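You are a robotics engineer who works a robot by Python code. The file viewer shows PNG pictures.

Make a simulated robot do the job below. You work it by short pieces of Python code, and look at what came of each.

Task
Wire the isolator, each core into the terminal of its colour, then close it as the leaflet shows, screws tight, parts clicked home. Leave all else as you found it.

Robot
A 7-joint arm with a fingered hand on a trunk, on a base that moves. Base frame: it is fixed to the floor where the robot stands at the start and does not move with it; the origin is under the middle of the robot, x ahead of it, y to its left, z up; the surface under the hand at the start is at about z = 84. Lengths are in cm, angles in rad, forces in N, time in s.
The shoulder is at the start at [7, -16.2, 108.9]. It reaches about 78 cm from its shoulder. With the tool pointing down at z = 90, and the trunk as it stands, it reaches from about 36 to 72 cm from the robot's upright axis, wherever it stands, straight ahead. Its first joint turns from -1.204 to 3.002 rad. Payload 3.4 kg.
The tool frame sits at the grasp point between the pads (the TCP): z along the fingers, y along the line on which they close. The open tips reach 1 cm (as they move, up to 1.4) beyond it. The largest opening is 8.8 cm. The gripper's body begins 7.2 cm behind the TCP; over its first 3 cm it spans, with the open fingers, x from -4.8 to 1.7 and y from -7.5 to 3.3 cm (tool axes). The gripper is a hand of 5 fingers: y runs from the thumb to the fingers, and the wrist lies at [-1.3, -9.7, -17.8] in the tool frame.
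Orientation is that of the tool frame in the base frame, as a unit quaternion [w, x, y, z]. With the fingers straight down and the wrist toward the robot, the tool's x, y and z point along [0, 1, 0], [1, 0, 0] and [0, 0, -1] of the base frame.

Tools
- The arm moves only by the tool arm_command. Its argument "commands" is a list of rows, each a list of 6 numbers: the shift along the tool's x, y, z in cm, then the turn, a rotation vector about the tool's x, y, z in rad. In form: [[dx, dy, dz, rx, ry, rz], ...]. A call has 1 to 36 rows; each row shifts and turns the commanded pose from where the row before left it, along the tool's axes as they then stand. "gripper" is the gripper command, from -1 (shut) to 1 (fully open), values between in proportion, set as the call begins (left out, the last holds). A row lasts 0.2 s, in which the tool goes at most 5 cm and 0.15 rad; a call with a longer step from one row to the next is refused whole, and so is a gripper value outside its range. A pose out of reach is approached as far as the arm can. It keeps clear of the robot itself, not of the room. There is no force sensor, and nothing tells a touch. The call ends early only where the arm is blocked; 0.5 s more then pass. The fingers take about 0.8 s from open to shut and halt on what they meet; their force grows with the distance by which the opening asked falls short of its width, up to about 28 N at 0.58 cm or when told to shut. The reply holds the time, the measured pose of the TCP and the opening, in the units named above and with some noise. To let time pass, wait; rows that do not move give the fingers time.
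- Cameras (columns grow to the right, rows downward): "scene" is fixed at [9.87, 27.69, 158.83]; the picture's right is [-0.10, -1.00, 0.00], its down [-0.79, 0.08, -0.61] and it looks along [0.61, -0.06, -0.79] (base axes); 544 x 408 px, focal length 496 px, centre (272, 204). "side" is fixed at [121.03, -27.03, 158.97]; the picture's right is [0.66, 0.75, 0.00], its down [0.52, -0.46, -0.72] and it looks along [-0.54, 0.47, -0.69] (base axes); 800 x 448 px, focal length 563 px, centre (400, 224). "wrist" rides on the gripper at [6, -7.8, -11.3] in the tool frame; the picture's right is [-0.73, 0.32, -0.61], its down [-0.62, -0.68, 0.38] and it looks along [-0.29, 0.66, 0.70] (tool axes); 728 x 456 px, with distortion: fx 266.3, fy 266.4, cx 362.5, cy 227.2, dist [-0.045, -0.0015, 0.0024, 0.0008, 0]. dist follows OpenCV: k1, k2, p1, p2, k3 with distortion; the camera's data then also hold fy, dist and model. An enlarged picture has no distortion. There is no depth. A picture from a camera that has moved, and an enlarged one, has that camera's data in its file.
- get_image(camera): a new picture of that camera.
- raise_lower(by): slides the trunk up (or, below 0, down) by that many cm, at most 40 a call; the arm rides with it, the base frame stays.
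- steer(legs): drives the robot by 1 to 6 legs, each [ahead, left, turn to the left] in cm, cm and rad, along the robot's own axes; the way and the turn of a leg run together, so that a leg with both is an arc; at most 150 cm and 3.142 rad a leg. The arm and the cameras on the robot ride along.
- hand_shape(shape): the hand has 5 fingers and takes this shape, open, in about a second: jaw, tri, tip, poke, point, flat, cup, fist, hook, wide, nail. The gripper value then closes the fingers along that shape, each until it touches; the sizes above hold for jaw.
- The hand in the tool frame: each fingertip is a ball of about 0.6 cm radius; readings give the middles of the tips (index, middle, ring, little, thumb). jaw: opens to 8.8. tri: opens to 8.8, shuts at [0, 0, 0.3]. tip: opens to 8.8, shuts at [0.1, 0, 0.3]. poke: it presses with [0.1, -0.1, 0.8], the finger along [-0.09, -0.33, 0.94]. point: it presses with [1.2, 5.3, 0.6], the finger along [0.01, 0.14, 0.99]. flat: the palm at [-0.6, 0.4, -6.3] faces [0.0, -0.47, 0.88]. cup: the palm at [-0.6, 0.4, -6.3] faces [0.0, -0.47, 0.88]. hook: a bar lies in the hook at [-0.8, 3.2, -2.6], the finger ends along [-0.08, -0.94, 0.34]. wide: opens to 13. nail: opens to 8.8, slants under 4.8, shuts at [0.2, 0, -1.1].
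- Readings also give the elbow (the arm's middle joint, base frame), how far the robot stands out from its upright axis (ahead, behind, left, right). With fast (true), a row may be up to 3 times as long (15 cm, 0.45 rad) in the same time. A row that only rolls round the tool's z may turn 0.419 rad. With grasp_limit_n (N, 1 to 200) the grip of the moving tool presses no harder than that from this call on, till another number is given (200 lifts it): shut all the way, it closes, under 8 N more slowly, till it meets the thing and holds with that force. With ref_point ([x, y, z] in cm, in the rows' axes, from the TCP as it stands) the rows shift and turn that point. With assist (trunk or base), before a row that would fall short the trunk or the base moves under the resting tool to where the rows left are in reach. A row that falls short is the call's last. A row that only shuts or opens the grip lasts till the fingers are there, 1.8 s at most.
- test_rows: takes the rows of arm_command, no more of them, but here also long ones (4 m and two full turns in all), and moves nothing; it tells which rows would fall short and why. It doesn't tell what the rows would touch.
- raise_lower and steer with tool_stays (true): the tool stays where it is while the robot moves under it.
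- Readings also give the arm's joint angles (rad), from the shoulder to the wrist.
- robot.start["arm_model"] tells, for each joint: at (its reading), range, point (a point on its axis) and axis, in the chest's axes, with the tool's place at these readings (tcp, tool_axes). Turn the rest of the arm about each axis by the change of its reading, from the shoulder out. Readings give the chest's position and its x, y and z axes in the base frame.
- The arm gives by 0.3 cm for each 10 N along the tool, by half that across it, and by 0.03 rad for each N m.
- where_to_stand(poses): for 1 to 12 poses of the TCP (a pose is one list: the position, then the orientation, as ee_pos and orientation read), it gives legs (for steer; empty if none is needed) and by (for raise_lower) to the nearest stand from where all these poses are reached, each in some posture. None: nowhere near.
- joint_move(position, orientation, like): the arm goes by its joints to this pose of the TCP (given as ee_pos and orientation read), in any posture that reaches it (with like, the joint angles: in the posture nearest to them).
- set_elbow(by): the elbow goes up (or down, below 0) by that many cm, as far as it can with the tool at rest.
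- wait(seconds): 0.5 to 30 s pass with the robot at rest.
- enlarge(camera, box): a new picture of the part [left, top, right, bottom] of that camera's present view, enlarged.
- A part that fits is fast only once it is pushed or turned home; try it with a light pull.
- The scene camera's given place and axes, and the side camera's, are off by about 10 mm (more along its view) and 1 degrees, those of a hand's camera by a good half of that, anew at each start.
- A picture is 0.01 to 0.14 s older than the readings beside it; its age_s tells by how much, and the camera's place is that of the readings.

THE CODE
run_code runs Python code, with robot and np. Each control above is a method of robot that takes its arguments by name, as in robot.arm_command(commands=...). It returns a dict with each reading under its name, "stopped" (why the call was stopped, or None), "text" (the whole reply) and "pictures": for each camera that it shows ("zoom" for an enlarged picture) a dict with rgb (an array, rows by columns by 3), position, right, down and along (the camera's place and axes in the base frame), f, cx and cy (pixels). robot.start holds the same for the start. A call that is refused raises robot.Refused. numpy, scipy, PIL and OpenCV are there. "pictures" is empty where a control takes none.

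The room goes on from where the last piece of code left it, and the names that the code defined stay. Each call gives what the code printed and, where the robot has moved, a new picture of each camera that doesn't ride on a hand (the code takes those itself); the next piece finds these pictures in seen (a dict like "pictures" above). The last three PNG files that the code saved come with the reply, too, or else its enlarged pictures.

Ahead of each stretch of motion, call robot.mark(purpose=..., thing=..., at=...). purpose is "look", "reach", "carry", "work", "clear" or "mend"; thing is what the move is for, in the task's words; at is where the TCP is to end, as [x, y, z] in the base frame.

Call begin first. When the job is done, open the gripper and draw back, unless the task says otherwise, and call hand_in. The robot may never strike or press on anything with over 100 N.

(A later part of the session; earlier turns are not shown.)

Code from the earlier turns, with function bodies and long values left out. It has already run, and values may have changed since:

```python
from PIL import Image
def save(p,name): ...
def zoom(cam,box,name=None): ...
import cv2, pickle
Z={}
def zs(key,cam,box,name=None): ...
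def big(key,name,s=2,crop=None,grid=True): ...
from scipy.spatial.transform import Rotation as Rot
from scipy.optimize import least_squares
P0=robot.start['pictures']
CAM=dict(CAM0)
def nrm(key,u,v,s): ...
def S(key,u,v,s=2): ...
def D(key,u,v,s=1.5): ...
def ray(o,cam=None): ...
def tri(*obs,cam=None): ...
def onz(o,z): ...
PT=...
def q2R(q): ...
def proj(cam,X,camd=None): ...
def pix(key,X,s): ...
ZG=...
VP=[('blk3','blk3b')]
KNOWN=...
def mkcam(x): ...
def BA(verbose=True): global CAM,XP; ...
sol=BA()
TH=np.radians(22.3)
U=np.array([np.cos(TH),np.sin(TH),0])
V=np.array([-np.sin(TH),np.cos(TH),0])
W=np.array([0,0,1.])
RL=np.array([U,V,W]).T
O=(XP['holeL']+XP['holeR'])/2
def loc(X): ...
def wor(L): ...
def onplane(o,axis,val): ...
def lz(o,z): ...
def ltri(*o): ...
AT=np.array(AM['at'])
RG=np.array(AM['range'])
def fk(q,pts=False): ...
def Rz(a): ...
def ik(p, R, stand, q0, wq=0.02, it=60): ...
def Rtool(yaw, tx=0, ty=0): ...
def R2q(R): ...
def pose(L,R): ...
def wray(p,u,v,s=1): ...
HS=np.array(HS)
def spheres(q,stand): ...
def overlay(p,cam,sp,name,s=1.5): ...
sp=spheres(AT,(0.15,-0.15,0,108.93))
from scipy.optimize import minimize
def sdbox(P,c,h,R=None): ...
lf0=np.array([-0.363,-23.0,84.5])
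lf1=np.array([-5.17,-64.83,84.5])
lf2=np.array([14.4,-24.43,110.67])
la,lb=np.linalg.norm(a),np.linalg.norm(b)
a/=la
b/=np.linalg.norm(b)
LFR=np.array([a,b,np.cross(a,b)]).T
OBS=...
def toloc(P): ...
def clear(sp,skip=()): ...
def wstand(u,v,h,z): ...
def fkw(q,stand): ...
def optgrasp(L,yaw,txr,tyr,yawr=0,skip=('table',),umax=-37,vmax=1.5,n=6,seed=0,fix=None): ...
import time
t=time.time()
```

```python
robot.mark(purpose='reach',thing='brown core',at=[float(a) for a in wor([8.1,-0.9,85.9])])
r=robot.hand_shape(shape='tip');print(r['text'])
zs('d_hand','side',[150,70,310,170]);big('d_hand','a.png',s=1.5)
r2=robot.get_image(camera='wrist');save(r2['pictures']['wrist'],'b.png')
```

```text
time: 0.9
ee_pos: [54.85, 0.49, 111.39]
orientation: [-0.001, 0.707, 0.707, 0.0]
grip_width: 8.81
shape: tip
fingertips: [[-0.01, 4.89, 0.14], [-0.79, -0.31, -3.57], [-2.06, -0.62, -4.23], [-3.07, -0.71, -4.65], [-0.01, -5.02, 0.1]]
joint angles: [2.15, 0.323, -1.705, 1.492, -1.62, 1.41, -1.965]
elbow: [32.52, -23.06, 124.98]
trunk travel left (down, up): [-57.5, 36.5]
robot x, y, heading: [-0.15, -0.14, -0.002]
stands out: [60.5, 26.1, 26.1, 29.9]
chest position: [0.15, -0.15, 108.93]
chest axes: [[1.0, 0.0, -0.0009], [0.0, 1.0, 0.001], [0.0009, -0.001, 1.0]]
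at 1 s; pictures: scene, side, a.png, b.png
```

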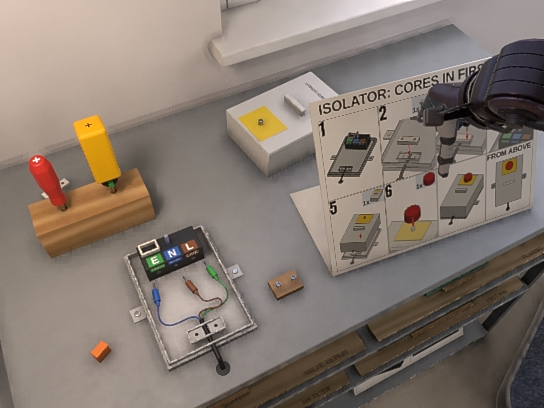

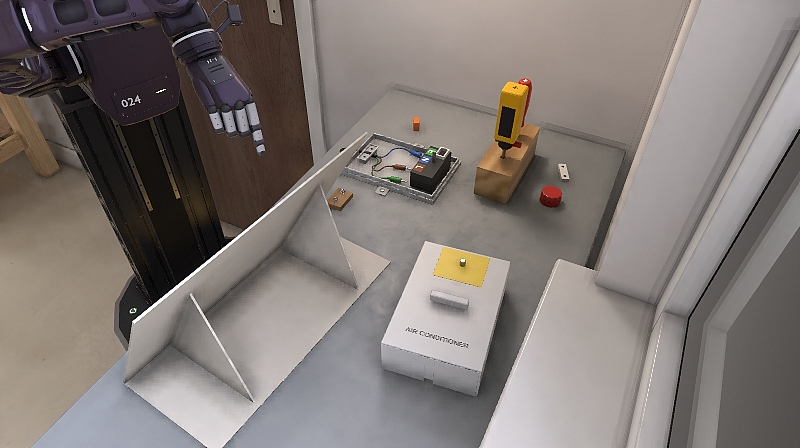

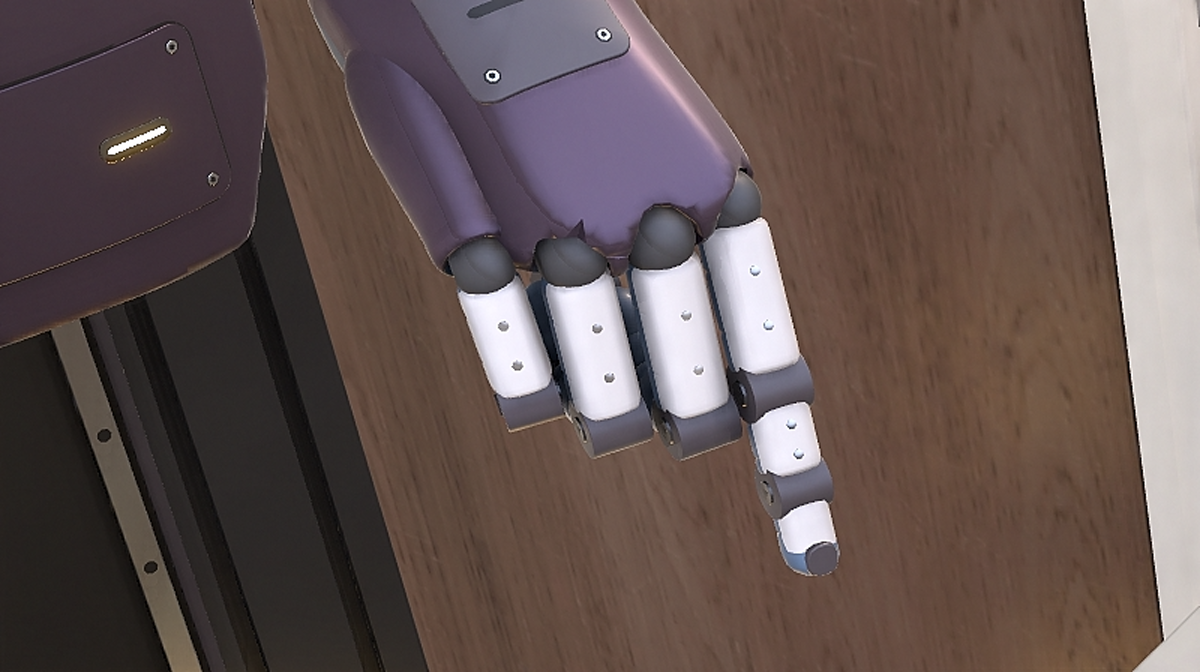

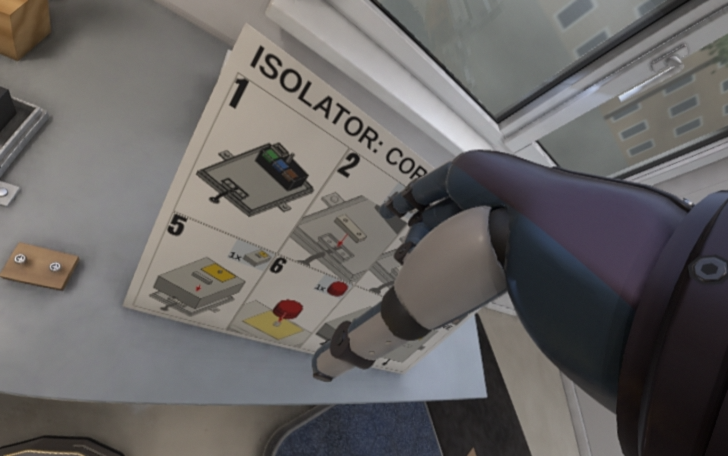

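```python
HS=[(0.5,3.0,-3.2,1.1),(0.8,2.2,-6.3,1.4),(-1.0,2.6,-2.8,1.1),(-2.5,2.4,-3.1,1.1),(-3.9,1.8,-3.9,1.0),(-1.2,2,-6.3,1.4),(-3.4,1.4,-6.6,1.4)]+[(x,y,z,2.1) for x in(-0.2,-2.8) for (y,z) in[(-0.3,-7.7),(-2.2,-9.4),(-3.8,-10.8)]]
HS+=[(0,-2.6,-3.2,1.1),(0,-4.2,-6,1.6),(0,-4.8,-8.5,1.8),(-1.26,-5.9,-12.8,3.7),(-1.26,-7.6,-15,3.7),(-1.26,-9.7,-17.8,4.3),(6.3,-8.7,-12.4,2.0),(3.5,-8,-13.5,1.8)]
HS=np.array(HS)
def pathik(way,stand,q0,n=8,skip=('table',),show=True):
    q=np.array(q0);out=[]
    for (L0,R0),(L1,R1) in zip(way[:-1],way[1:]):
        rv=Rot.from_matrix(R1@R0.T).as_rotvec();mn={};emax=0
        for t in np.linspace(0,1,n+1)[1:]:
            q,e,P=ik(wor(np.array(L0)*(1-t)+np.array(L1)*t),Rot.from_rotvec(rv*t).as_matrix()@R0,stand,q);emax=max(e,emax)
            for k,v in clear(spheres(q,stand),skip).items(): mn[k]=min(mn.get(k,99),float(v.min()))
        if show: print('  ',np.round(L1,1),'q',q.round(2),'err %.2f'%emax,'elbow',loc(P[3]).round(0),{k:round(v,1) for k,v in mn.items() if v<4})
    return q
for sl in[(-42,-2,5,109),(-40,-2,15,109),(-38,-3,12,118)]:
    stn=wstand(*sl);p,R=fkw(AT,stn);print(sl,loc(p))
    pathik([(loc(p),R),([8.1,-0.9,92],Rtool(102,0,-20)),([8.1,-0.9,85.8],Rtool(102,0,-20)),([11.2,-3,86.8],Rtool(90,0,-20)),([9.2,4.9,85.8],Rtool(81,0,-20)),([11.2,3,86.8],Rtool(90,0,-20))],stn,AT,n=5)
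```

```text
(-42, -2, 5, 109) [ 12.327   3.506 111.55 ]
   [ 8.1 -0.9 92. ] q [ 2.21  0.51 -2.52  2.02 -2.07  0.06 -2.95] err 3.82 elbow [ -9. -29. 124.] {}
   [ 8.1 -0.9 85.8] q [ 2.04  0.49 -2.52  1.93 -2.17  0.02 -2.95] err 3.55 elbow [ -7. -28. 120.] {'block': 3.0}
   [11.2 -3.  86.8] q [ 2.06  0.52 -2.52  1.87 -2.03  0.09 -2.95] err 2.43 elbow [ -7. -29. 120.] {'block': 0.6}
   [ 9.2  4.9 85.8] q [ 1.91  0.4  -2.25  1.83 -2.07  0.37 -2.74] err 1.18 elbow [ -5. -25. 117.] {'block': 0.4}
   [11.2  3.  86.8] q [ 2.06  0.32 -2.52  1.78 -1.87  0.04 -2.95] err 1.11 elbow [ -6. -23. 121.] {'block': 0.7}
(-40, -2, 15, 109) [ 12.545  12.856 111.55 ]
   [ 8.1 -0.9 92. ] q [ 2.25  0.81 -2.52  2.21 -2.12  0.28 -2.95] err 3.78 elbow [ -5. -31. 121.] {}
   [ 8.1 -0.9 85.8] q [ 2.07  0.81 -2.52  2.12 -2.25  0.21 -2.95] err 3.49 elbow [ -3. -31. 118.] {'block': 2.7}
   [11.2 -3.  86.8] q [ 2.1   0.85 -2.52  2.06 -2.12  0.27 -2.95] err 2.22 elbow [ -4. -32. 118.] {'block': 0.5}
   [ 9.2  4.9 85.8] q [ 1.78  0.75 -2.07  2.05 -2.21  0.64 -2.74] err 0.61 elbow [ -1. -28. 113.] {'block': 0.4}
   [11.2  3.  86.8] q [ 2.1   0.62 -2.52  1.95 -1.95  0.19 -2.95] err 0.13 elbow [ -2. -26. 120.] {'block': 0.7}
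(-38, -3, 12, 118) [ 15.251   9.086 120.55 ]
   [ 8.1 -0.9 92. ] q [ 2.    0.68 -2.52  2.07 -2.24  0.14 -2.95] err 0.73 elbow [ -1. -30. 126.] {}
   [ 8.1 -0.9 85.8] q [ 1.8   0.66 -2.49  1.95 -2.53  0.1  -2.77] err 0.49 elbow [  1. -29. 122.] {'block': 2.2}
   [11.2 -3.  86.8] q [ 1.78  0.75 -2.41  1.93 -2.42  0.22 -2.78] err 0.00 elbow [ -0. -31. 121.] {'block': 0.5}
   [ 9.2  4.9 85.8] q [ 1.45  0.64 -1.98  1.96 -2.53  0.66 -2.63] err 0.00 elbow [  1. -28. 114.] {'block': 0.4}
   [11.2  3.  86.8] q [ 1.69  0.61 -2.26  1.88 -2.39  0.33 -2.75] err 0.00 elbow [  1. -27. 119.] {'block': 0.6}
at 1 s; pictures: none, as the robot has not moved
```

```python
for sl in[(-42,-4,30,112),(-40,-4,45,112),(-38,-4,60,112),(-38,-4,60,125),(-45,-8,45,120),(-45,-8,30,125)]:
    stn=wstand(*sl);print(sl)
    pathik([([3,-10,105],Rtool(40)),([8.1,-0.9,92],Rtool(102,0,-20)),([8.1,-0.9,85.8],Rtool(102,0,-20)),([11.2,-3,86.8],Rtool(90,0,-20)),([9.2,4.9,85.8],Rtool(81,0,-20))],stn,AT,n=5)
```

```text
(-42, -4, 30, 112)
   [ 8.1 -0.9 92. ] q [-0.59  2.37  0.    2.1  -2.52 -0.16 -2.53] err 0.00 elbow [ -4. -26. 129.] {}
   [ 8.1 -0.9 85.8] q [-0.85  2.23  0.18  2.05 -2.53 -0.03 -2.67] err 0.00 elbow [ -2. -27. 123.] {'block': 2.2}
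   [11.2 -3.  86.8] q [-0.79  2.18  0.15  2.02 -2.46  0.06 -2.61] err 0.00 elbow [ -3. -29. 123.] {'block': 0.5}
   [ 9.2  4.9 85.8] q [-1.1   2.27  0.57  2.09 -2.61  0.46 -2.24] err 0.00 elbow [  1. -24. 120.] {'block': 0.4}
(-40, -4, 45, 112)
   [ 8.1 -0.9 92. ] q [-0.07  2.22 -0.61  2.28 -2.53 -0.1  -2.64] err 1.07 elbow [ -3. -26. 129.] {}
   [ 8.1 -0.9 85.8] q [-0.15  1.98 -0.58  2.23 -2.59  0.04 -2.74] err 0.00 elbow [ -0. -28. 122.] {'block': 2.2}
   [11.2 -3.  86.8] q [ 0.    1.97 -0.7   2.2  -2.53  0.12 -2.67] err 0.00 elbow [ -2. -30. 122.] {'block': 0.5}
   [ 9.2  4.9 85.8] q [-0.68  1.83  0.16  2.3  -2.62  0.61 -2.39] err 0.00 elbow [  3. -26. 117.] {'block': 0.4}
(-38, -4, 60, 112)
   [ 8.1 -0.9 92. ] q [ 0.46  2.33 -1.3   2.39 -2.58 -0.14 -2.72] err 4.18 elbow [ -4. -25. 130.] {}
   [ 8.1 -0.9 85.8] q [ 0.68  2.12 -1.54  2.33 -2.66  0.01 -2.81] err 0.00 elbow [ -1. -27. 123.] {'block': 2.2}
   [11.2 -3.  86.8] q [ 0.75  2.17 -1.57  2.3  -2.6   0.07 -2.73] err 0.00 elbow [ -2. -29. 123.] {'block': 0.5}
   [ 9.2  4.9 85.8] q [ 1.    1.91 -1.59  2.44 -2.68  0.63 -2.47] err 0.00 elbow [  2. -27. 116.] {'block': 0.4}
(-38, -4, 60, 125)
   [ 8.1 -0.9 92. ] q [ 1.08  1.96 -1.98  2.21 -2.76  0.09 -2.87] err 2.15 elbow [  1. -28. 129.] {}
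   [ 8.1 -0.9 85.8] q [ 1.58  1.91 -2.52  2.06 -2.81  0.09 -2.94] err 0.15 elbow [  1. -28. 123.] {'block': 2.2}
   [11.2 -3.  86.8] q [ 1.6   1.99 -2.46  2.04 -2.81  0.16 -2.84] err 0.04 elbow [ -1. -30. 122.] {'block': 0.5}
   [ 9.2  4.9 85.8] q [ 1.71  1.72 -2.52  2.13 -2.81  0.48 -2.47] err 3.01 elbow [  5. -24. 122.] {'block': 0.6}
(-45, -8, 45, 120)
   [ 8.1 -0.9 92. ] q [-0.64  2.02 -0.12  2.   -2.54 -0.04 -2.69] err 0.00 elbow [ -2. -27. 129.] {}
   [ 8.1 -0.9 85.8] q [-1.07  1.89  0.26  1.89 -2.62  0.02 -2.75] err 0.00 elbow [ -1. -28. 123.] {'block': 2.2}
   [11.2 -3.  86.8] q [-0.97  1.83  0.2   1.87 -2.6   0.11 -2.64] err 0.00 elbow [ -2. -29. 123.] {'block': 0.5}
   [ 9.2  4.9 85.8] q [-1.1   2.16  0.32  1.93 -2.81  0.35 -2.  ] err 2.52 elbow [  1. -20. 126.] {'block': 0.5}
(-45, -8, 30, 125)
   [ 8.1 -0.9 92. ] q [ 1.79  0.93 -2.52  1.82 -2.35  0.08 -2.95] err 0.80 elbow [ -2. -29. 127.] {}
   [ 8.1 -0.9 85.8] q [ 1.57  0.87 -2.43  1.65 -2.61 -0.01 -2.75] err 0.52 elbow [ -1. -27. 123.] {'block': 2.2}
   [11.2 -3.  86.8] q [ 1.54  0.94 -2.34  1.64 -2.51  0.1  -2.75] err 0.00 elbow [ -2. -29. 123.] {'block': 0.5}
   [ 9.2  4.9 85.8] q [ 1.24  0.82 -1.89  1.65 -2.59  0.49 -2.65] err 0.00 elbow [ -2. -26. 117.] {'block': 0.4}
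at 1 s; pictures: none, as the robot has not moved
```

```python
def allik(L,R,stand,n=60,seed=0):
    rng=np.random.default_rng(seed);out=[]
    for i in range(n):
        q0=RG[:,0]+(RG[:,1]-RG[:,0])*rng.random(7)
        q,e,P=ik(wor(L),R,stand,q0,wq=0.0,it=30)
        if e<0.05:
            m=np.minimum(q-RG[:,0],RG[:,1]-q).min();c=clear(spheres(q,stand),('table','block'))
            out.append((m,q,loc(P[3]),min(v.min() for v in c.values())))
    return out
for sl in[(-43,-3,5,112),(-43,-4,25,112)]:
    stn=wstand(*sl);print(sl)
    o=allik([8.1,-0.9,85.8],Rtool(102,0,-20),stn,n=80)
    o.sort(key=lambda a:(a[1][4]>0,a[1][2]>-0.7,a[2][2]))
    for m,q,e,c in o[::2]: print('  m %.2f'%m,q.round(2),e.round(0),round(c,1))
```

```text
(-43, -3, 5, 112)
  m 0.06 [ 0.79  0.46 -0.7   1.72 -1.94  1.36  2.15] [-12. -29.  94.] 3.8
  m 0.17 [ 0.87  0.54 -0.85  1.72 -1.86  1.25  2.19] [-11. -30.  96.] 3.0
  m 0.43 [ 1.1   0.65 -1.22  1.72 -1.7   0.99  2.25] [-10. -33. 101.] 3.2
  m 0.59 [ 1.28  0.69 -1.47  1.72 -1.59  0.82  2.27] [ -9. -34. 105.] 4.7
  m 0.60 [ 1.29  0.69 -1.48  1.72 -1.58  0.81  2.27] [ -9. -34. 105.] 4.8
  m 0.62 [ 1.31  0.69 -1.51  1.72 -1.57  0.8   2.27] [ -8. -34. 106.] 5.0
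  m 0.41 [ 1.74  0.59 -2.15  1.72 -1.12  0.39  2.1 ] [ -7. -31. 115.] 6.7
  m 0.19 [ 1.88  0.5  -2.37  1.72 -0.67  0.25  1.76] [ -6. -29. 119.] 7.4
  m 0.05 [ 0.78  0.46 -0.7   1.72  1.2  -1.36 -0.99] [-12. -29.  93.] 3.8
  m 0.11 [ 0.82  0.5  -0.77  1.72  1.24 -1.3  -0.97] [-12. -30.  95.] 3.3
  m 0.23 [ 0.92  0.57 -0.93  1.72  1.32 -1.19 -0.93] [-11. -31.  97.] 2.8
  m 0.39 [ 1.07  0.64 -1.17  1.72  1.42 -1.02 -0.89] [-10. -33. 100.] 3.0
  m 0.47 [ 1.15  0.67 -1.29  1.72  1.47 -0.94 -0.88] [ -9. -33. 102.] 3.6
  m 0.73 [ 1.43  0.69 -1.68  1.72  1.65 -0.69 -0.88] [ -8. -33. 108.] 5.5
  m 0.05 [ 0.78  0.46 -0.7   1.72  1.2  -1.36 -0.99] [-12. -29.  93.] 3.8
(-43, -4, 25, 112)
  m 0.40 [ 0.68  1.05 -0.75  1.96 -1.77  1.01  2.35] [ -8. -34. 100.] 1.8
  m 0.44 [ 0.73  1.08 -0.83  1.96 -1.76  0.97  2.36] [ -8. -34. 101.] 2.2
  m 0.49 [ 0.8   1.11 -0.93  1.96 -1.74  0.92  2.37] [ -7. -34. 102.] 2.8
  m 0.55 [ 1.12  1.17 -1.34  1.96 -1.67  0.75  2.4 ] [ -6. -35. 106.] 4.5
  m 0.55 [ 1.29  1.18 -1.55  1.96 -1.64  0.68  2.41] [ -6. -35. 108.] 4.7
  m 0.42 [ 1.76  1.12 -2.15  1.96 -1.52  0.45  2.41] [ -5. -33. 113.] 5.5
  m 0.06 [ 2.01  1.01 -2.51  1.96 -1.34  0.26  2.33] [ -4. -31. 118.] 6.4
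  m 0.11 [ 0.45  0.83 -0.34  1.96 -1.9   1.31  2.26] [-10. -31.  94.] 1.8
  m 0.29 [ 0.57  0.98 -0.57  1.96 -1.82  1.12  2.32] [ -9. -33.  98.] 1.2
  m 0.33 [ 0.6   1.   -0.63  1.96 -1.8   1.08  2.33] [ -8. -33.  98.] 1.3
  m 0.14 [-1.01  2.26  0.41  1.96 -0.82  0.1   1.89] [ -3. -29. 121.] 7.2
  m 0.12 [-0.96  2.34  0.3   1.96 -2.75 -0.08 -2.41] [ -3. -27. 123.] 7.7
  m 0.39 [ 0.67  1.05 -0.73  1.96  1.36 -1.02 -0.79] [ -8. -34. 100.] 1.8
  m 0.55 [ 0.91  1.14 -1.07  1.96  1.43 -0.86 -0.76] [ -7. -35. 104.] 3.5
  m 0.55 [ 1.6   1.16 -1.94  1.96  1.57 -0.53 -0.72] [ -5. -34. 112.] 5.2
  m 0.38 [ 1.79  1.11 -2.19  1.96  1.64 -0.43 -0.73] [ -4. -33. 114.] 5.6
  m 0.06 [ 0.43  0.78 -0.28  1.96  1.22 -1.36 -0.9 ] [-10. -30.  93.] 2.4
  m 0.24 [ 0.52  0.93 -0.49  1.96  1.3  -1.18 -0.84] [ -9. -32.  96.] 1.2
  m 0.36 [ 0.63  1.02 -0.67  1.96  1.35 -1.06 -0.8 ] [ -8. -34.  99.] 1.5
  m 0.06 [ 1.96 -0.28  2.43  1.96  1.92  1.36 -0.02] [ -7.   3. 121.] 8.9
  m 0.07 [ 1.97 -0.28  2.44  1.96  1.92  1.35 -0.03] [ -7.   3. 122.] 8.9
  m 0.10 [ 1.98 -0.25  2.47  1.96  1.9   1.31 -0.04] [ -7.   2. 122.] 8.9
  m 0.07 [ 2.01 -0.23  2.5   1.96  1.89  1.28 -0.05] [ -6.   1. 123.] 8.9
  m 0.05 [ 2.02 -0.21  2.52  1.96  1.88  1.26 -0.06] [ -6.   1. 123.] 8.9
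at 1 s; pictures: none, as the robot has not moved
```

```python
SB=(-43.5,-3,6,108.93);stn=wstand(*SB)
s0=np.array([0.15,-0.15,0,108.93])
for t in np.linspace(0,1,7):
    s=s0*(1-t)+np.array(stn)*t;c=clear(spheres(AT,s));print(loc(fkw(AT,s)[0]).round(1),{k:round(float(v.min()),1) for k,v in c.items() if v.min()<8})
for Lh,Rh in[([4,-3,103],Rtool(102,0,-20)),([0,-3,105],Rtool(102,0,-20))]:
    q1,e,P=ik(wor(Lh),Rh,stn,[1.45,0.69,-1.7,1.72,1.65,-0.69,-0.88]);print(q1,e,loc(P[3]))
    for t in np.linspace(0,1,11):
        q=AT*(1-t)+q1*t;c=clear(spheres(q,stn));print('  ',loc(fkw(q,stn)[0]).round(1),{k:round(float(v.min()),1) for k,v in c.items() if v.min()<10})
    pathik([(Lh,Rh),([8.1,-0.9,85.8],Rtool(102,0,-20)),([11.2,-3,86.8],Rtool(90,0,-20)),([9.2,4.9,85.8],Rtool(81,0,-20)),([9,-4.9,85.8],Rtool(98,0,-20))],stn,q1,n=5)
```

```text
[ -0.7 -34.4 111.5] {}
[  2.1 -28.3 111.5] {}
[  4.6 -22.  111.5] {'leaf': 6.9}
[  6.7 -15.7 111.5] {'leaf': 7.9}
[  8.4  -9.3 111.5] {}
[  9.7  -2.9 111.5] {}
[ 10.7   3.5 111.5] {}
[ 1.869  0.82  -1.573  1.892  1.96  -0.997 -0.732] 0.0002502717545570699 [-10.786 -36.452 115.796]
   [ 10.7   3.5 111.5] {}
   [  5.2   9.1 110.8] {}
   [  0.6  13.5 114.3] {}
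   [ -1.   15.6 120.2] {}
   [  1.1  15.4 126.1] {}
   [  6.1  13.  129.2] {}
   [ 11.8   9.5 128.2] {}
   [ 15.8   5.7 123. ] {}
   [ 16.    2.3 115.4] {}
   [ 11.8  -0.5 107.9] {}
   [  4.  -3. 103.] {}
   [ 8.1 -0.9 85.8] q [ 1.36  0.72 -1.48  1.74  1.61 -0.85 -0.85] err 0.00 elbow [ -9. -34. 104.] {'block': 2.2}
   [11.2 -3.  86.8] q [ 1.39  0.74 -1.48  1.71  1.5  -0.84 -0.64] err 0.00 elbow [ -9. -34. 105.] {'block': 0.5}
   [ 9.2  4.9 85.8] q [ 1.42  0.53 -1.58  1.76  1.13 -0.84 -0.07] err 0.00 elbow [ -6. -29. 105.] {'block': 0.4}
   [ 9.  -4.9 85.8] q [ 1.34  0.81 -1.46  1.75  1.62 -0.85 -0.87] err 0.00 elbow [-10. -36. 104.] {'leaf': 3.6, 'leafrib': 3.7, 'block': 0.9}
[ 1.949  0.862 -1.564  2.033  1.966 -1.    -0.603] 0.0002047054492193667 [-12.132 -37.551 117.251]
   [ 10.7   3.5 111.5] {}
   [  4.9   9.1 111. ] {}
   [ -0.2  13.3 114.6] {}
   [ -2.4  15.4 120.7] {}
   [ -1.1  15.2 126.7] {}
   [  3.2  13.1 130.1] {}
   [  8.4   9.9 129.4] {}
   [ 12.    6.4 124.7] {}
   [ 12.1   3.1 117.4] {}
   [  7.8   0.1 110.1] {}
   [  0.  -3. 105.] {}
   [ 8.1 -0.9 85.8] q [ 1.36  0.72 -1.48  1.74  1.61 -0.85 -0.85] err 0.00 elbow [ -9. -34. 104.] {'block': 2.2}
   [11.2 -3.  86.8] q [ 1.39  0.74 -1.48  1.71  1.5  -0.84 -0.64] err 0.00 elbow [ -9. -34. 105.] {'block': 0.5}
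   [ 9.2  4.9 85.8] q [ 1.42  0.53 -1.58  1.76  1.13 -0.84 -0.07] err 0.00 elbow [ -6. -29. 105.] {'block': 0.4}
   [ 9.  -4.9 85.8] q [ 1.34  0.81 -1.46  1.75  1.62 -0.85 -0.87] err 0.00 elbow [-10. -36. 104.] {'leaf': 3.6, 'leafrib': 3.7, 'block': 0.9}
at 1 s; pictures: none, as the robot has not moved
```

```python
LAST={}
def upd(r,show=True):
    LAST.update({k:v for k,v in r.items() if k!='pictures'})
    if show:
        p,R=cur();Rl=RL.T@R
        print('t',r.get('time'),'stop',r.get('stopped'),'L',loc(p),'ori',ori(R),'grip',r.get('grip_width'),'q',np.round(r['joint angles'],2),'elb',loc(r['elbow']).round(0))
    return r
def cur(): return np.array(LAST['ee_pos'],float),q2R(LAST['orientation'])
def ori(R):
    # yaw,tx,ty as in Rtool
    M=Rtool(0).T@R;e=Rot.from_matrix(M).as_euler('ZXY',degrees=True);return np.round([-e[0],e[1],e[2]],1)
def stand_now():
    c=LAST['chest position'];a=LAST['chest axes'][0];return (c[0],c[1],np.arctan2(a[1],a[0]),c[2])
def legto(u,v,h):
    x,y,th=LAST['robot x, y, heading'];w=wor([u,v,0]);dth=(np.radians(h)+TH-th+np.pi)%(2*np.pi)-np.pi
    d=Rz(-th)[:2,:2]@(w[:2]-[x,y])
    if abs(dth)>1e-4:
        Vm=np.array([[np.sin(dth),-(1-np.cos(dth))],[1-np.cos(dth),np.sin(dth)]])/dth;d=np.linalg.solve(Vm,d)
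    return [float(d[0]),float(d[1]),float(dth)]
def base_loc():
    x,y,th=LAST['robot x, y, heading'];return loc([x,y,0])[:2],np.degrees(th-TH)
upd(r);print(ori(Rtool(102,5,-20)))
leg=legto(-44,-1.5,3);print(leg)
robot.mark(purpose='reach',thing='brown core',at=[float(a) for a in wor([8.1,-0.9,85.9])])
r=upd(robot.steer(legs=[leg]));print(r['text']);print(base_loc())
zs('leaf','scene',[370,50,544,190]);big('leaf','a.png')
r2=robot.get_image(camera='wrist');save(r2['pictures']['wrist'],'b.png')
```

```text
t 0.9 stop None L [ -0.63  -34.578 111.39 ] ori [-22.3   0.1   0.1] grip 8.81 q [ 2.15  0.32 -1.7   1.49 -1.62  1.41 -1.96] elb [-30. -48. 125.]
[102.   5. -20.]
[5.532977514803351, 14.030360840291012, 0.4435683007545652]
t 3.0 stop None L [ 11.034   1.872 111.31 ] ori [3.2 0.1 0.1] grip 8.81 q [ 2.15  0.32 -1.71  1.49 -1.62  1.41 -1.96] elb [-10. -23. 125.]
time: 3.0
ee_pos: [51.81, 38.64, 111.31]
orientation: [-0.001, 0.534, 0.846, 0.0]
grip_width: 8.81
shape: tip
fingertips: [[-0.01, 4.89, 0.14], [-0.85, -0.29, -3.87], [-2.07, -0.61, -4.59], [-2.93, -0.75, -5.03], [-0.01, -5.02, 0.1]]
joint angles: [2.15, 0.325, -1.707, 1.492, -1.621, 1.41, -1.965]
elbow: [41.6, 7.4, 125.07]
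trunk travel left (down, up): [-57.5, 36.5]
robot x, y, heading: [2.17, 14.21, 0.442]
stands out: [60.5, 26.1, 26.1, 29.9]
chest position: [2.62, 14.58, 108.78]
chest axes: [[0.9028, 0.4301, -0.0011], [-0.4301, 0.9028, 0.0007], [0.0013, -0.0001, 1.0]]
(array([-44.164,  -1.895]), np.float64(3.0247345447823872))
at 3 s; pictures: scene, side, a.png, b.png
```

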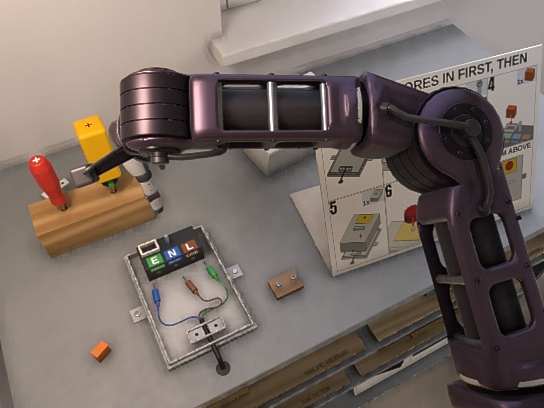

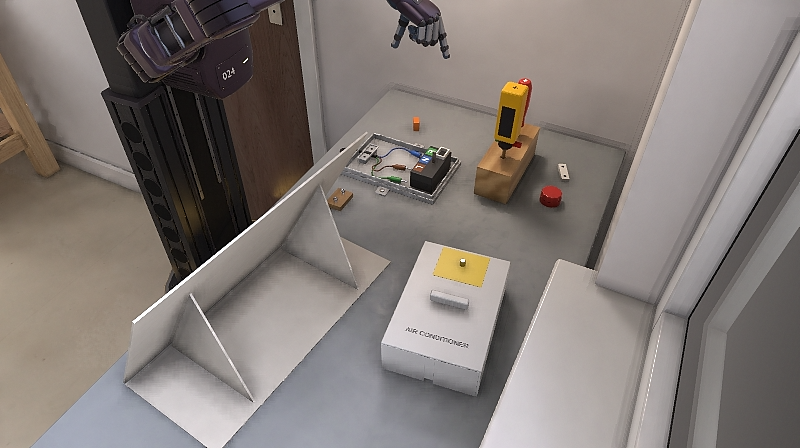

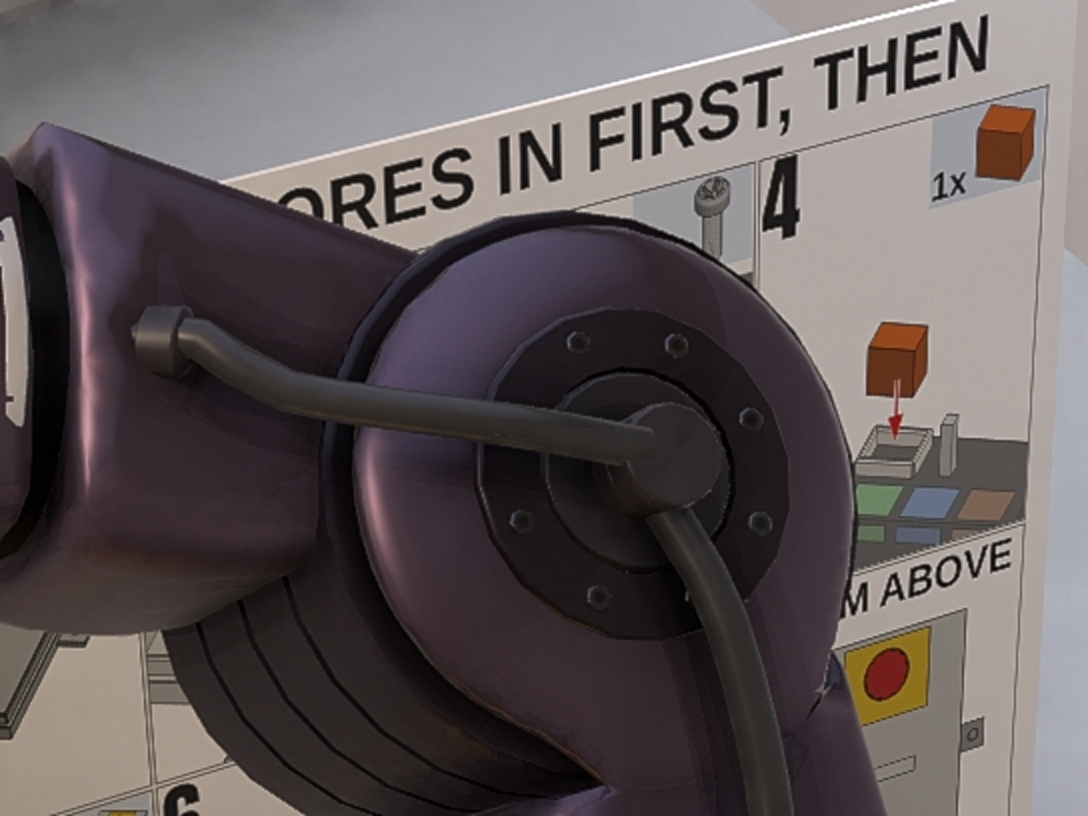

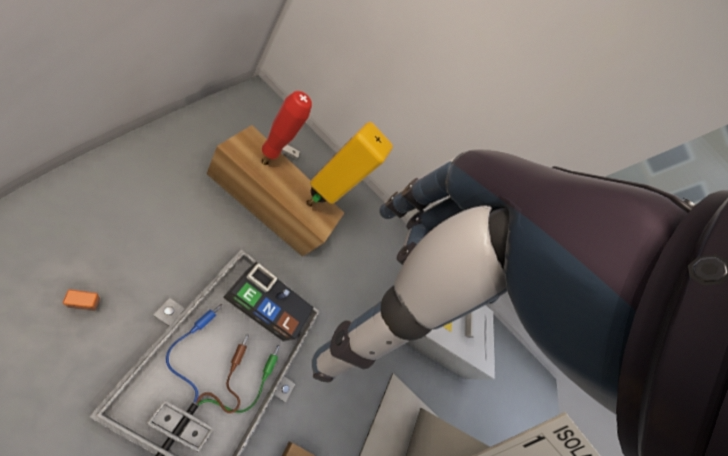

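```python
def wpose(n=4):
    ps=[];Rs=[];ee=[]
    for i in range(n):
        r=robot.get_image(camera='wrist');p=r['pictures']['wrist'];ps.append(p['position']);Rs.append(np.array([p['right'],p['down'],p['along']]).T)
    return np.array(ps),Rot.from_matrix(np.array(Rs)),r
ps,Rs,r2=wpose(5);print(ps,(Rs*Rs.mean().inv()).as_rotvec(),r2.keys(),r2['text'])
zs('w1','wrist',[60,240,340,456]);big('w1','a.png',s=1.6)
zs('w1b','wrist',[190,80,420,260]);big('w1b','b.png',s=1.6)
zs('d_hand2','side',[365,0,498,75]);big('d_hand2','c.png',s=1.5)
```

```text
[[ 42.23  40.66 122.65]
 [ 42.23  40.66 122.65]
 [ 42.23  40.66 122.65]
 [ 42.23  40.66 122.65]
 [ 42.23  40.66 122.65]] [[0. 0. 0.]
 [0. 0. 0.]
 [0. 0. 0.]
 [0. 0. 0.]
 [0. 0. 0.]] dict_keys(['stopped', 'text', 'taken', 'pictures']) taken
at 3 s; pictures: a.png, b.png, c.png
```

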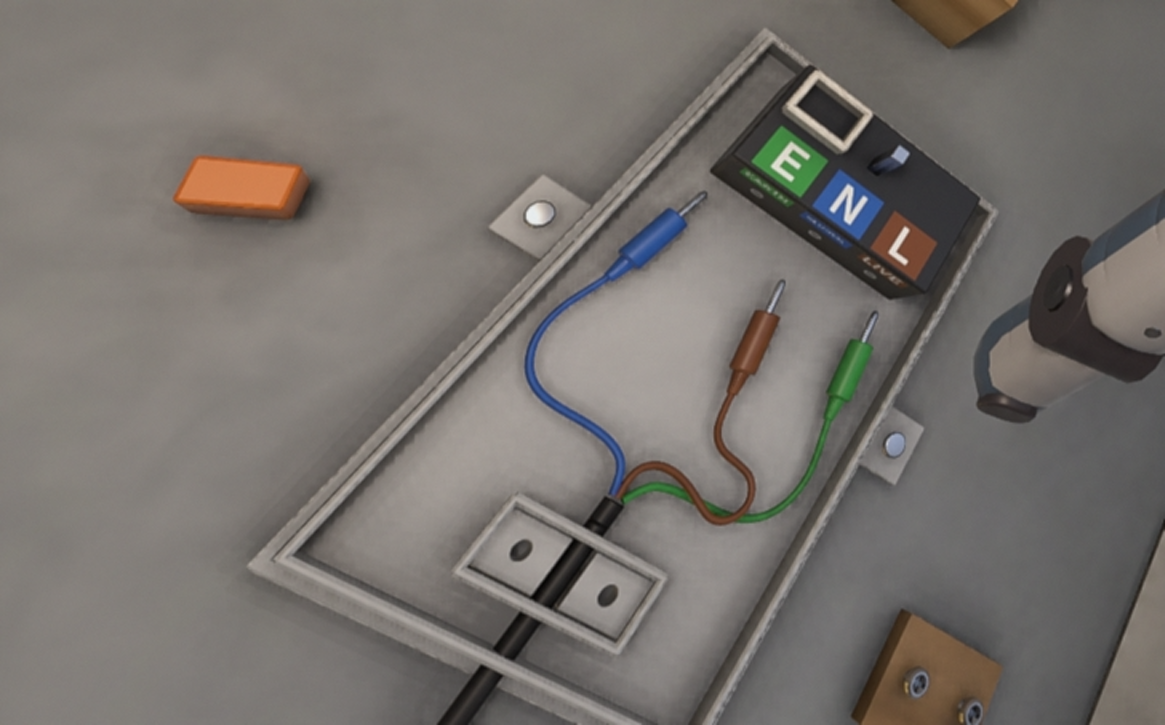

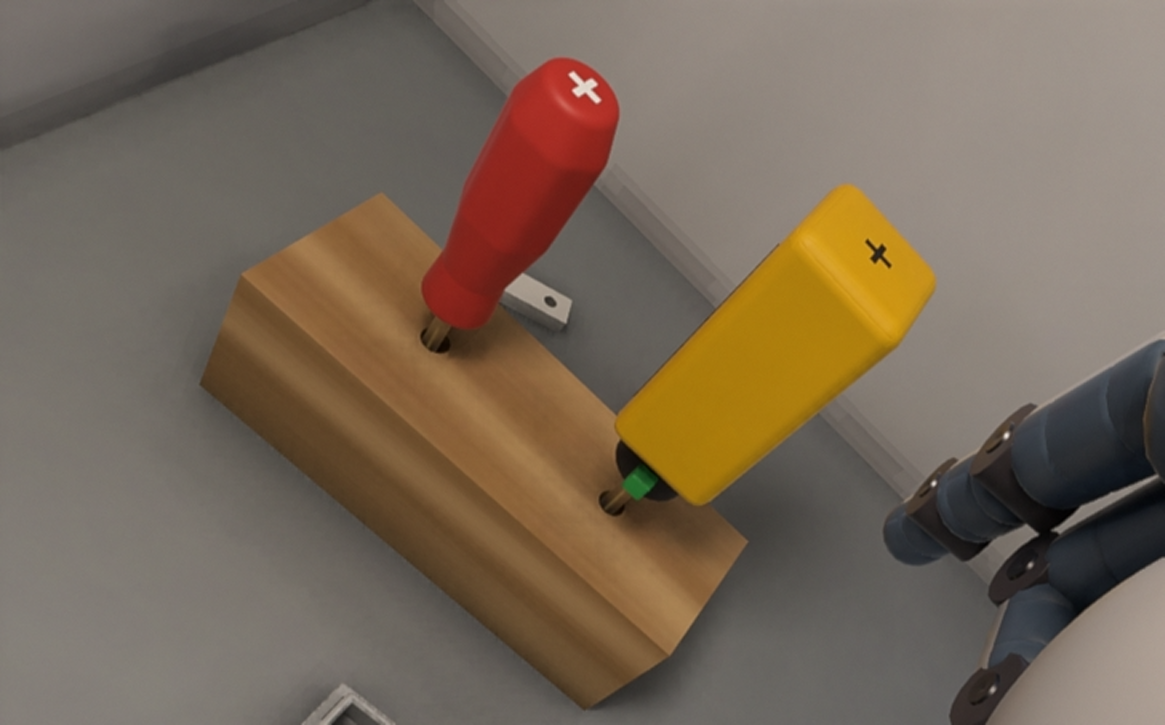

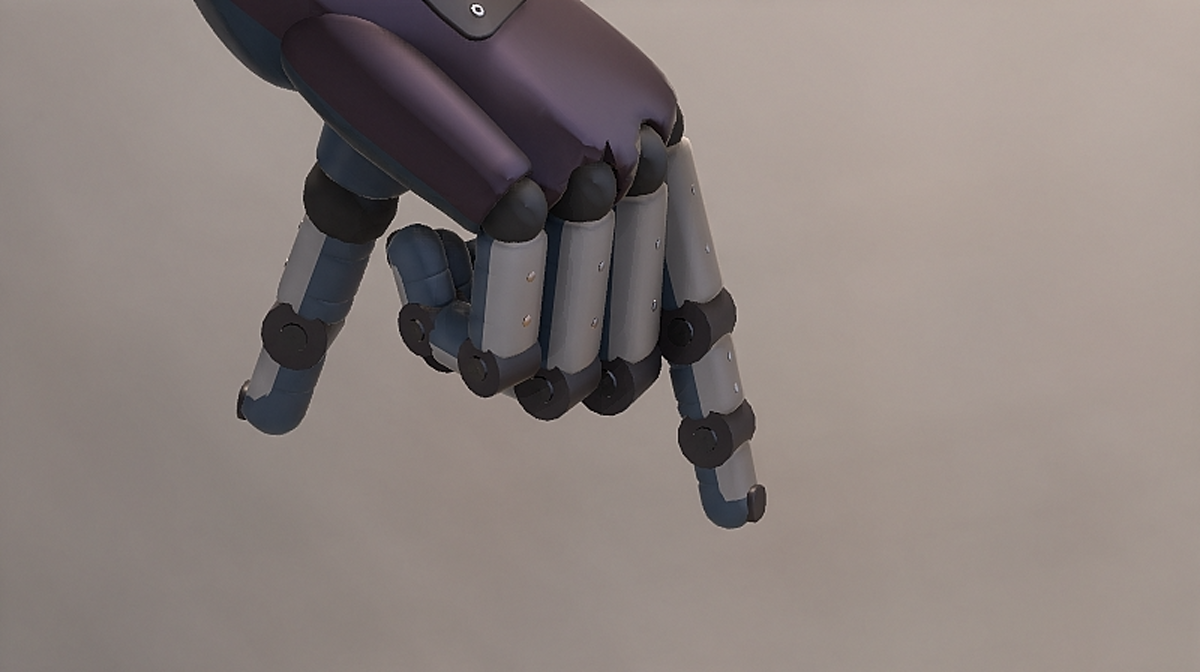

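```python
WV={}   # wrist views: nominal pose
WC=np.zeros(6)
def Wo(key,u,v,s=1.6):
    p=Z[key];R=np.array([p['right'],p['down'],p['along']]).T;U_,_,Vt=np.linalg.svd(R)
    vid='w@%.2f,%.2f,%.2f'%tuple(p['position'])
    WV[vid]=(np.array(p['position'],float),U_@Vt)
    if vid not in CAM: CAM[vid]=wcorr(WV[vid],WC)
    return (vid,nrm(key,u,v,s))
def wcorr(cr,w,e=np.zeros(6)):
    c,R=cr;return (c+R@w[:3]+e[:3],Rot.from_rotvec(e[3:]).as_matrix()@R@Rot.from_rotvec(w[3:]).as_matrix())
def addo(key,d,f=None):
    for n,a in d.items(): PT[n]=tuple(PT.get(n,()))+((f or Wo)(key,*a),)
addo('w1',dict(E_BL=(753,162),E_BR=(801,197),N_TL=(839,169),N_TR=(883,203),N_BR=(859,240),N_BL=(813,206),L_TL=(894,211),L_TR=(936,243),L_BR=(915,280),L_BL=(871,248),spindle=(901,155),holeL=(521,550),holeR=(608,595),rivR=(895,444),scr1=(919,681),scr2=(973,711),tabR1=(924,429),tabR2=(896,486),tabL1=(543,175),scb1=(904,609)))
addo('w1b',dict(red=(585,87),drv=(878,253),blk1=(748,542),blk3=(669,655),blk3b=(585,710),drvhole=(613,502),barh1=(551,301),barc1=(573,300),barc2=(565,324)))
def tipsw():
    p,R=cur();return [p+R@np.array(t) for t in LAST['fingertips']]
FT=tipsw()
KNOWN+=[(FT[0],D('d_hand2',729,500),0.07),(FT[4],D('d_hand2',275,402),0.07),(FT[0],Wo('w1b',915,533),0.07)]
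def BA(verbose=True):
    global CAM,XP,WC,BX
    names=list(PT);X0=np.array([tri(*PT[n])[0] for n in names])
    vids=sorted({o[0] for n in names for o in PT[n] if o[0] in WV}|{k[1][0] for k in KNOWN if k[1][0] in WV});nv=len(vids)
    def cams(x):
        cam=mkcam(x)
        for i,v in enumerate(vids): cam[v]=wcorr(WV[v],x[12:18],x[18+6*i:24+6*i])
        return cam
    def res(x):
        cam=cams(x);X=dict(zip(names,x[18+6*nv:].reshape(-1,3)));r=[]
        for i in range(2): r+=list(x[6*i:6*i+3]/0.8)+list(x[6*i+3:6*i+6]/0.012)
        r+=list(x[12:15]/0.4)+list(x[15:18]/0.007)
        for i in range(nv): r+=list(x[18+6*i:21+6*i]/0.04)+list(x[21+6*i:24+6*i]/0.0012)
        for n in names:
            for o in PT[n]: r+=list((proj(o[0],X[n],cam)-o[1])/(0.001 if o[0] in WV else 0.0003))
        for g in ZG.values():
            z=np.array([X[n][2] for n in g]);r+=list((z-z.mean())/0.01)
        for a,b in VP: r+=list((X[a]-X[b])[:2]/0.02)
        for Xk,o,s in KNOWN:
            r+=list((proj(o[0],Xk,cam)-o[1])*np.linalg.norm(Xk-cam[o[0]][0])/s)
        return np.array(r)
    x0=np.r_[BX[:18],np.zeros(6*nv),X0.ravel()]
    sol=least_squares(res,x0,loss='soft_l1',x_scale='jac',max_nfev=40)
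    BX=sol.x[:18].copy();WC=sol.x[12:18].copy();CAM=cams(sol.x);old=XP;XP=dict(zip(names,sol.x[18+6*nv:].reshape(-1,3)))
    for v in WV:
        if v not in CAM: CAM[v]=wcorr(WV[v],WC)
    if verbose:
        print('fixed',sol.x[:12],'\nwrist',WC,'\nviews',sol.x[18:18+6*nv].reshape(-1,6),'cost',sol.cost,'\nknown',sol.fun[-2*len(KNOWN):].round(1))
        print('shift',{n:(XP[n]-old[n]).round(2).tolist() for n in('N_BL','holeL','drv','stud')})
        print('bad',[(n,o[0],round(float(np.linalg.norm(proj(o[0],XP[n])-o[1])*1000),1)) for n in names for o in PT[n] if np.linalg.norm(proj(o[0],XP[n])-o[1])>(0.003 if o[0] in WV else 0.001)])
    return sol
BX=np.r_[sol.x[:12],np.zeros(6)]
sol=BA()
```

```text
fixed [ 0.562 -0.156 -0.346 -0.022  0.005 -0.005  0.153 -0.287  0.052  0.007  0.    -0.001] 
wrist [-0.317  0.281  0.298 -0.011  0.01  -0.008] 
views [[-0.001 -0.001 -0.004 -0.    -0.    -0.   ]] cost 45.543461859363276 
known [-0.2 -0.2 -0.3 -0.6 -0.1 -0.5  0.4  0.3 -0.   0.4  0.5 -1.   0.4 -0.2  0.4  0.5 -0.3  0.9]
shift {'N_BL': [0.17, 0.09, -0.1], 'holeL': [0.12, 0.14, -0.12], 'drv': [0.22, 0.07, -0.06], 'stud': [0.13, -0.04, -0.1]}
bad [('scb1', 'w@42.23,40.66,122.65', 8.5)]
at 3 s; pictures: none, as the robot has not moved
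```

```python
def reframe():
    global O,TH,U,V,RL
    a=XP['spindle']-(XP['holeL']+XP['holeR'])/2;TH=np.arctan2(a[1],a[0])+0.0017
    U=np.array([np.cos(TH),np.sin(TH),0]);V=np.array([-np.sin(TH),np.cos(TH),0]);RL=np.array([U,V,W]).T
    O=(XP['holeL']+XP['holeR'])/2;O[2]=XP['N_BL'][2]-88.8;print('frame',O,np.degrees(TH))
PT['scb1']=PT['scb1'][:2];sol=BA(False);reframe()
Lh=[4.5,-2,98];Rh=Rtool(102,0,-20)
q1,e,P=ik(wor(Lh),Rh,stand_now(),[1.45,0.69,-1.7,1.72,1.65,-0.69,-0.88]);print(q1,e,loc(P[3]))
qn=np.array(LAST['joint angles'])
for t in np.linspace(0,1,11):
    q=qn*(1-t)+q1*t;c=clear(spheres(q,stand_now()));print('  ',loc(fkw(q,stand_now())[0]).round(1),{k:round(float(v.min()),1) for k,v in c.items() if v.min()<8})
try:
    r=upd(robot.joint_move(position=[float(a) for a in wor(Lh)],orientation=[float(a) for a in R2q(Rh)],like=[float(a) for a in q1]))
except robot.Refused as e: print('refused',e)
```

```text
frame [42.434 32.866 -0.115] 22.048165140885523
[ 1.722  0.764 -1.556  1.877  1.855 -0.941 -0.76 ] 0.00018768909261537294 [-10.806 -35.449 112.653]
   [ 10.8   1.9 111.4] {}
   [  5.6   7.9 110.1] {}
   [  1.2  12.6 112.8] {}
   [ -0.3  15.1 118.1] {}
   [  1.8  15.2 123.2] {}
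   [  6.6  13.2 125.9] {}
   [ 12.2   9.9 124.4] {}
   [ 16.2   6.2 118.9] {}
   [ 16.4   2.9 111. ] {}
   [ 12.3   0.3 103.2] {}
   [ 4.5 -2.  98. ] {}
t 7.8 stop None L [ 4.679 -1.998 97.955] ori [101.8  -0.  -20.1] grip 8.81 q [ 1.7   0.76 -1.52  1.87  1.83 -0.97 -0.74] elb [-11. -35. 112.]
at 8 s; pictures: scene, side
```

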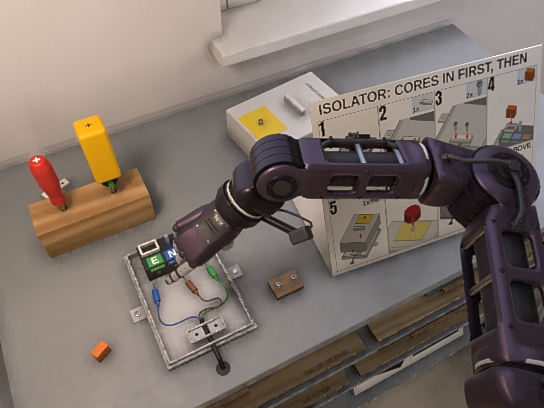

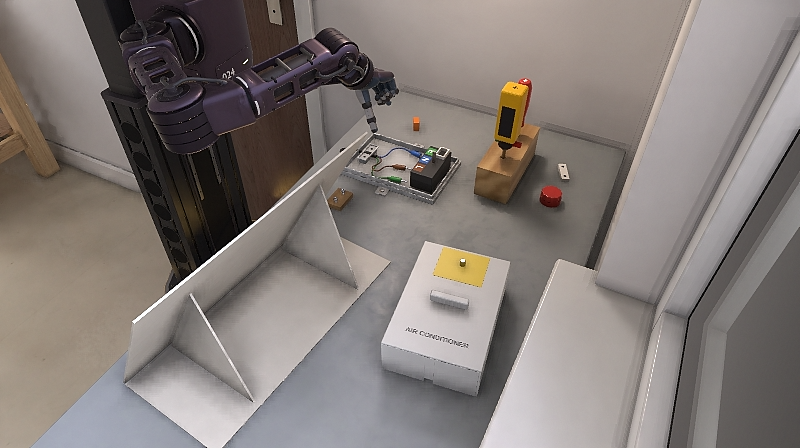

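```python
zs('leaf','scene',[410,60,544,160]);big('leaf','a.png')
r2=robot.get_image(camera='wrist');save(r2['pictures']['wrist'],'b.png')
zs('w2','wrist',[220,170,480,380]);big('w2','c.png',s=1.6)
```

```text
at 8 s; pictures: a.png, b.png, c.png
```

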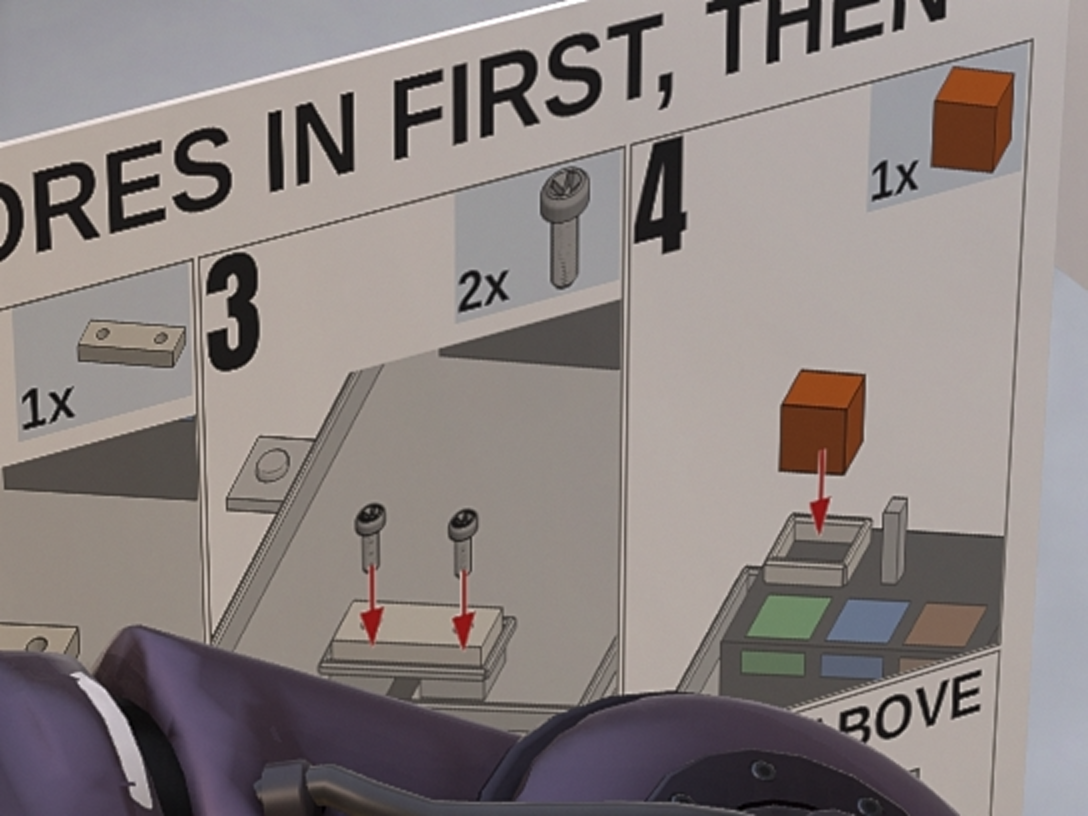

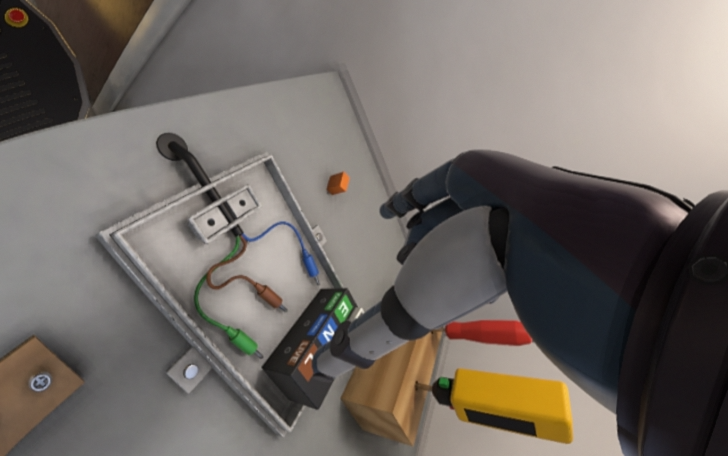

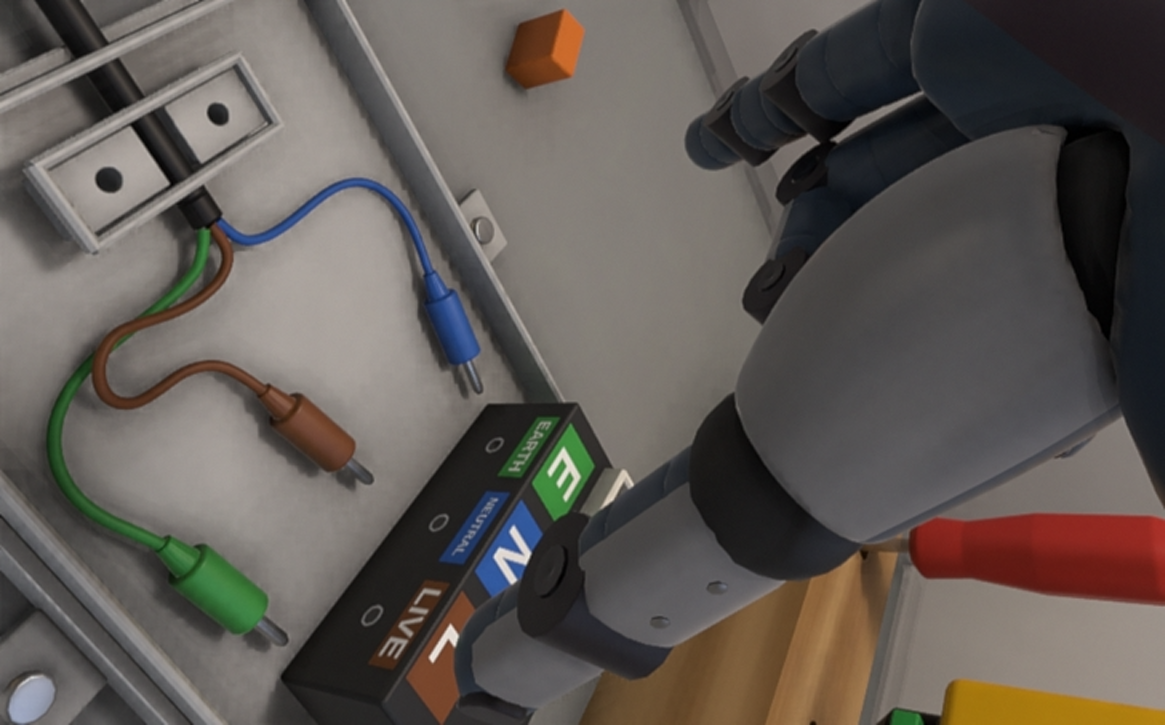

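```python
addo('w2',dict(holeL=(218,114),holeR=(109,179),E_BL=(571,424),E_BR=(533,484),N_BL=(524,500),N_BR=(476,572),L_BL=(464,593),L_BR=(406,679),rivR=(31,697)))
PT['hE']=(S('s_plugs',205,239),S('s_block',347,594),Wo('w2',495,445))
PT['hN']=(S('s_plugs',407,154),S('s_block',549,510),Wo('w2',438,523))
PT['hL']=(S('s_plugs',605,71),S('s_block',747,426),Wo('w2',372,616))
ZG['h']=['hE','hN','hL']
FT=tipsw();KNOWN+=[(FT[0],Wo('w2',712,143),0.07)]
zs('w2b','wrist',[0,300,230,456]);big('w2b','a.png',s=1.6)
zs('w2c','wrist',[330,290,600,456]);big('w2c','b.png',s=1.6)
zs('w2d','wrist',[0,0,400,250]);big('w2d','c.png',s=1.6)
sol=BA();reframe()
for k in('hE','hN','hL','holeL','holeR','spindle','gtip','btip'): print(k,loc(XP[k]))
```

```text
fixed [ 0.623 -0.323 -0.201 -0.019  0.008 -0.003  0.135 -0.261 -0.056  0.008  0.001 -0.   ] 
wrist [-0.347  0.38   0.227 -0.009  0.004 -0.007] 
views [[ 0.045  0.014  0.015 -0.    -0.001 -0.001]
 [ 0.03  -0.032 -0.019 -0.001 -0.     0.   ]] cost 45.99844466254922 
known [-0.2 -0.1 -0.3 -0.5 -0.2 -0.4  0.3  0.3  0.3 -0.3  0.7 -1.5  1.   0.5  0.9  1.2  0.8  0.5  0.1  1.1]
shift {'N_BL': [-0.15, 0.1, -0.03], 'holeL': [-0.15, 0.07, -0.02], 'drv': [-0.12, 0.06, -0.02], 'stud': [-0.15, 0.11, -0.11]}
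bad []
frame [42.28  32.943 -0.141] 22.066383883828617
hE [12.467  2.986 86.636]
hN [12.461 -0.007 86.634]
hL [12.47  -2.999 86.635]
holeL [ 0.     1.595 85.905]
holeR [-0.    -1.595 85.905]
spindle [15.494 -0.026 91.408]
gtip [11.649 -4.541 85.429]
btip [10.577 -0.305 85.441]
at 8 s; pictures: a.png, b.png, c.png
```

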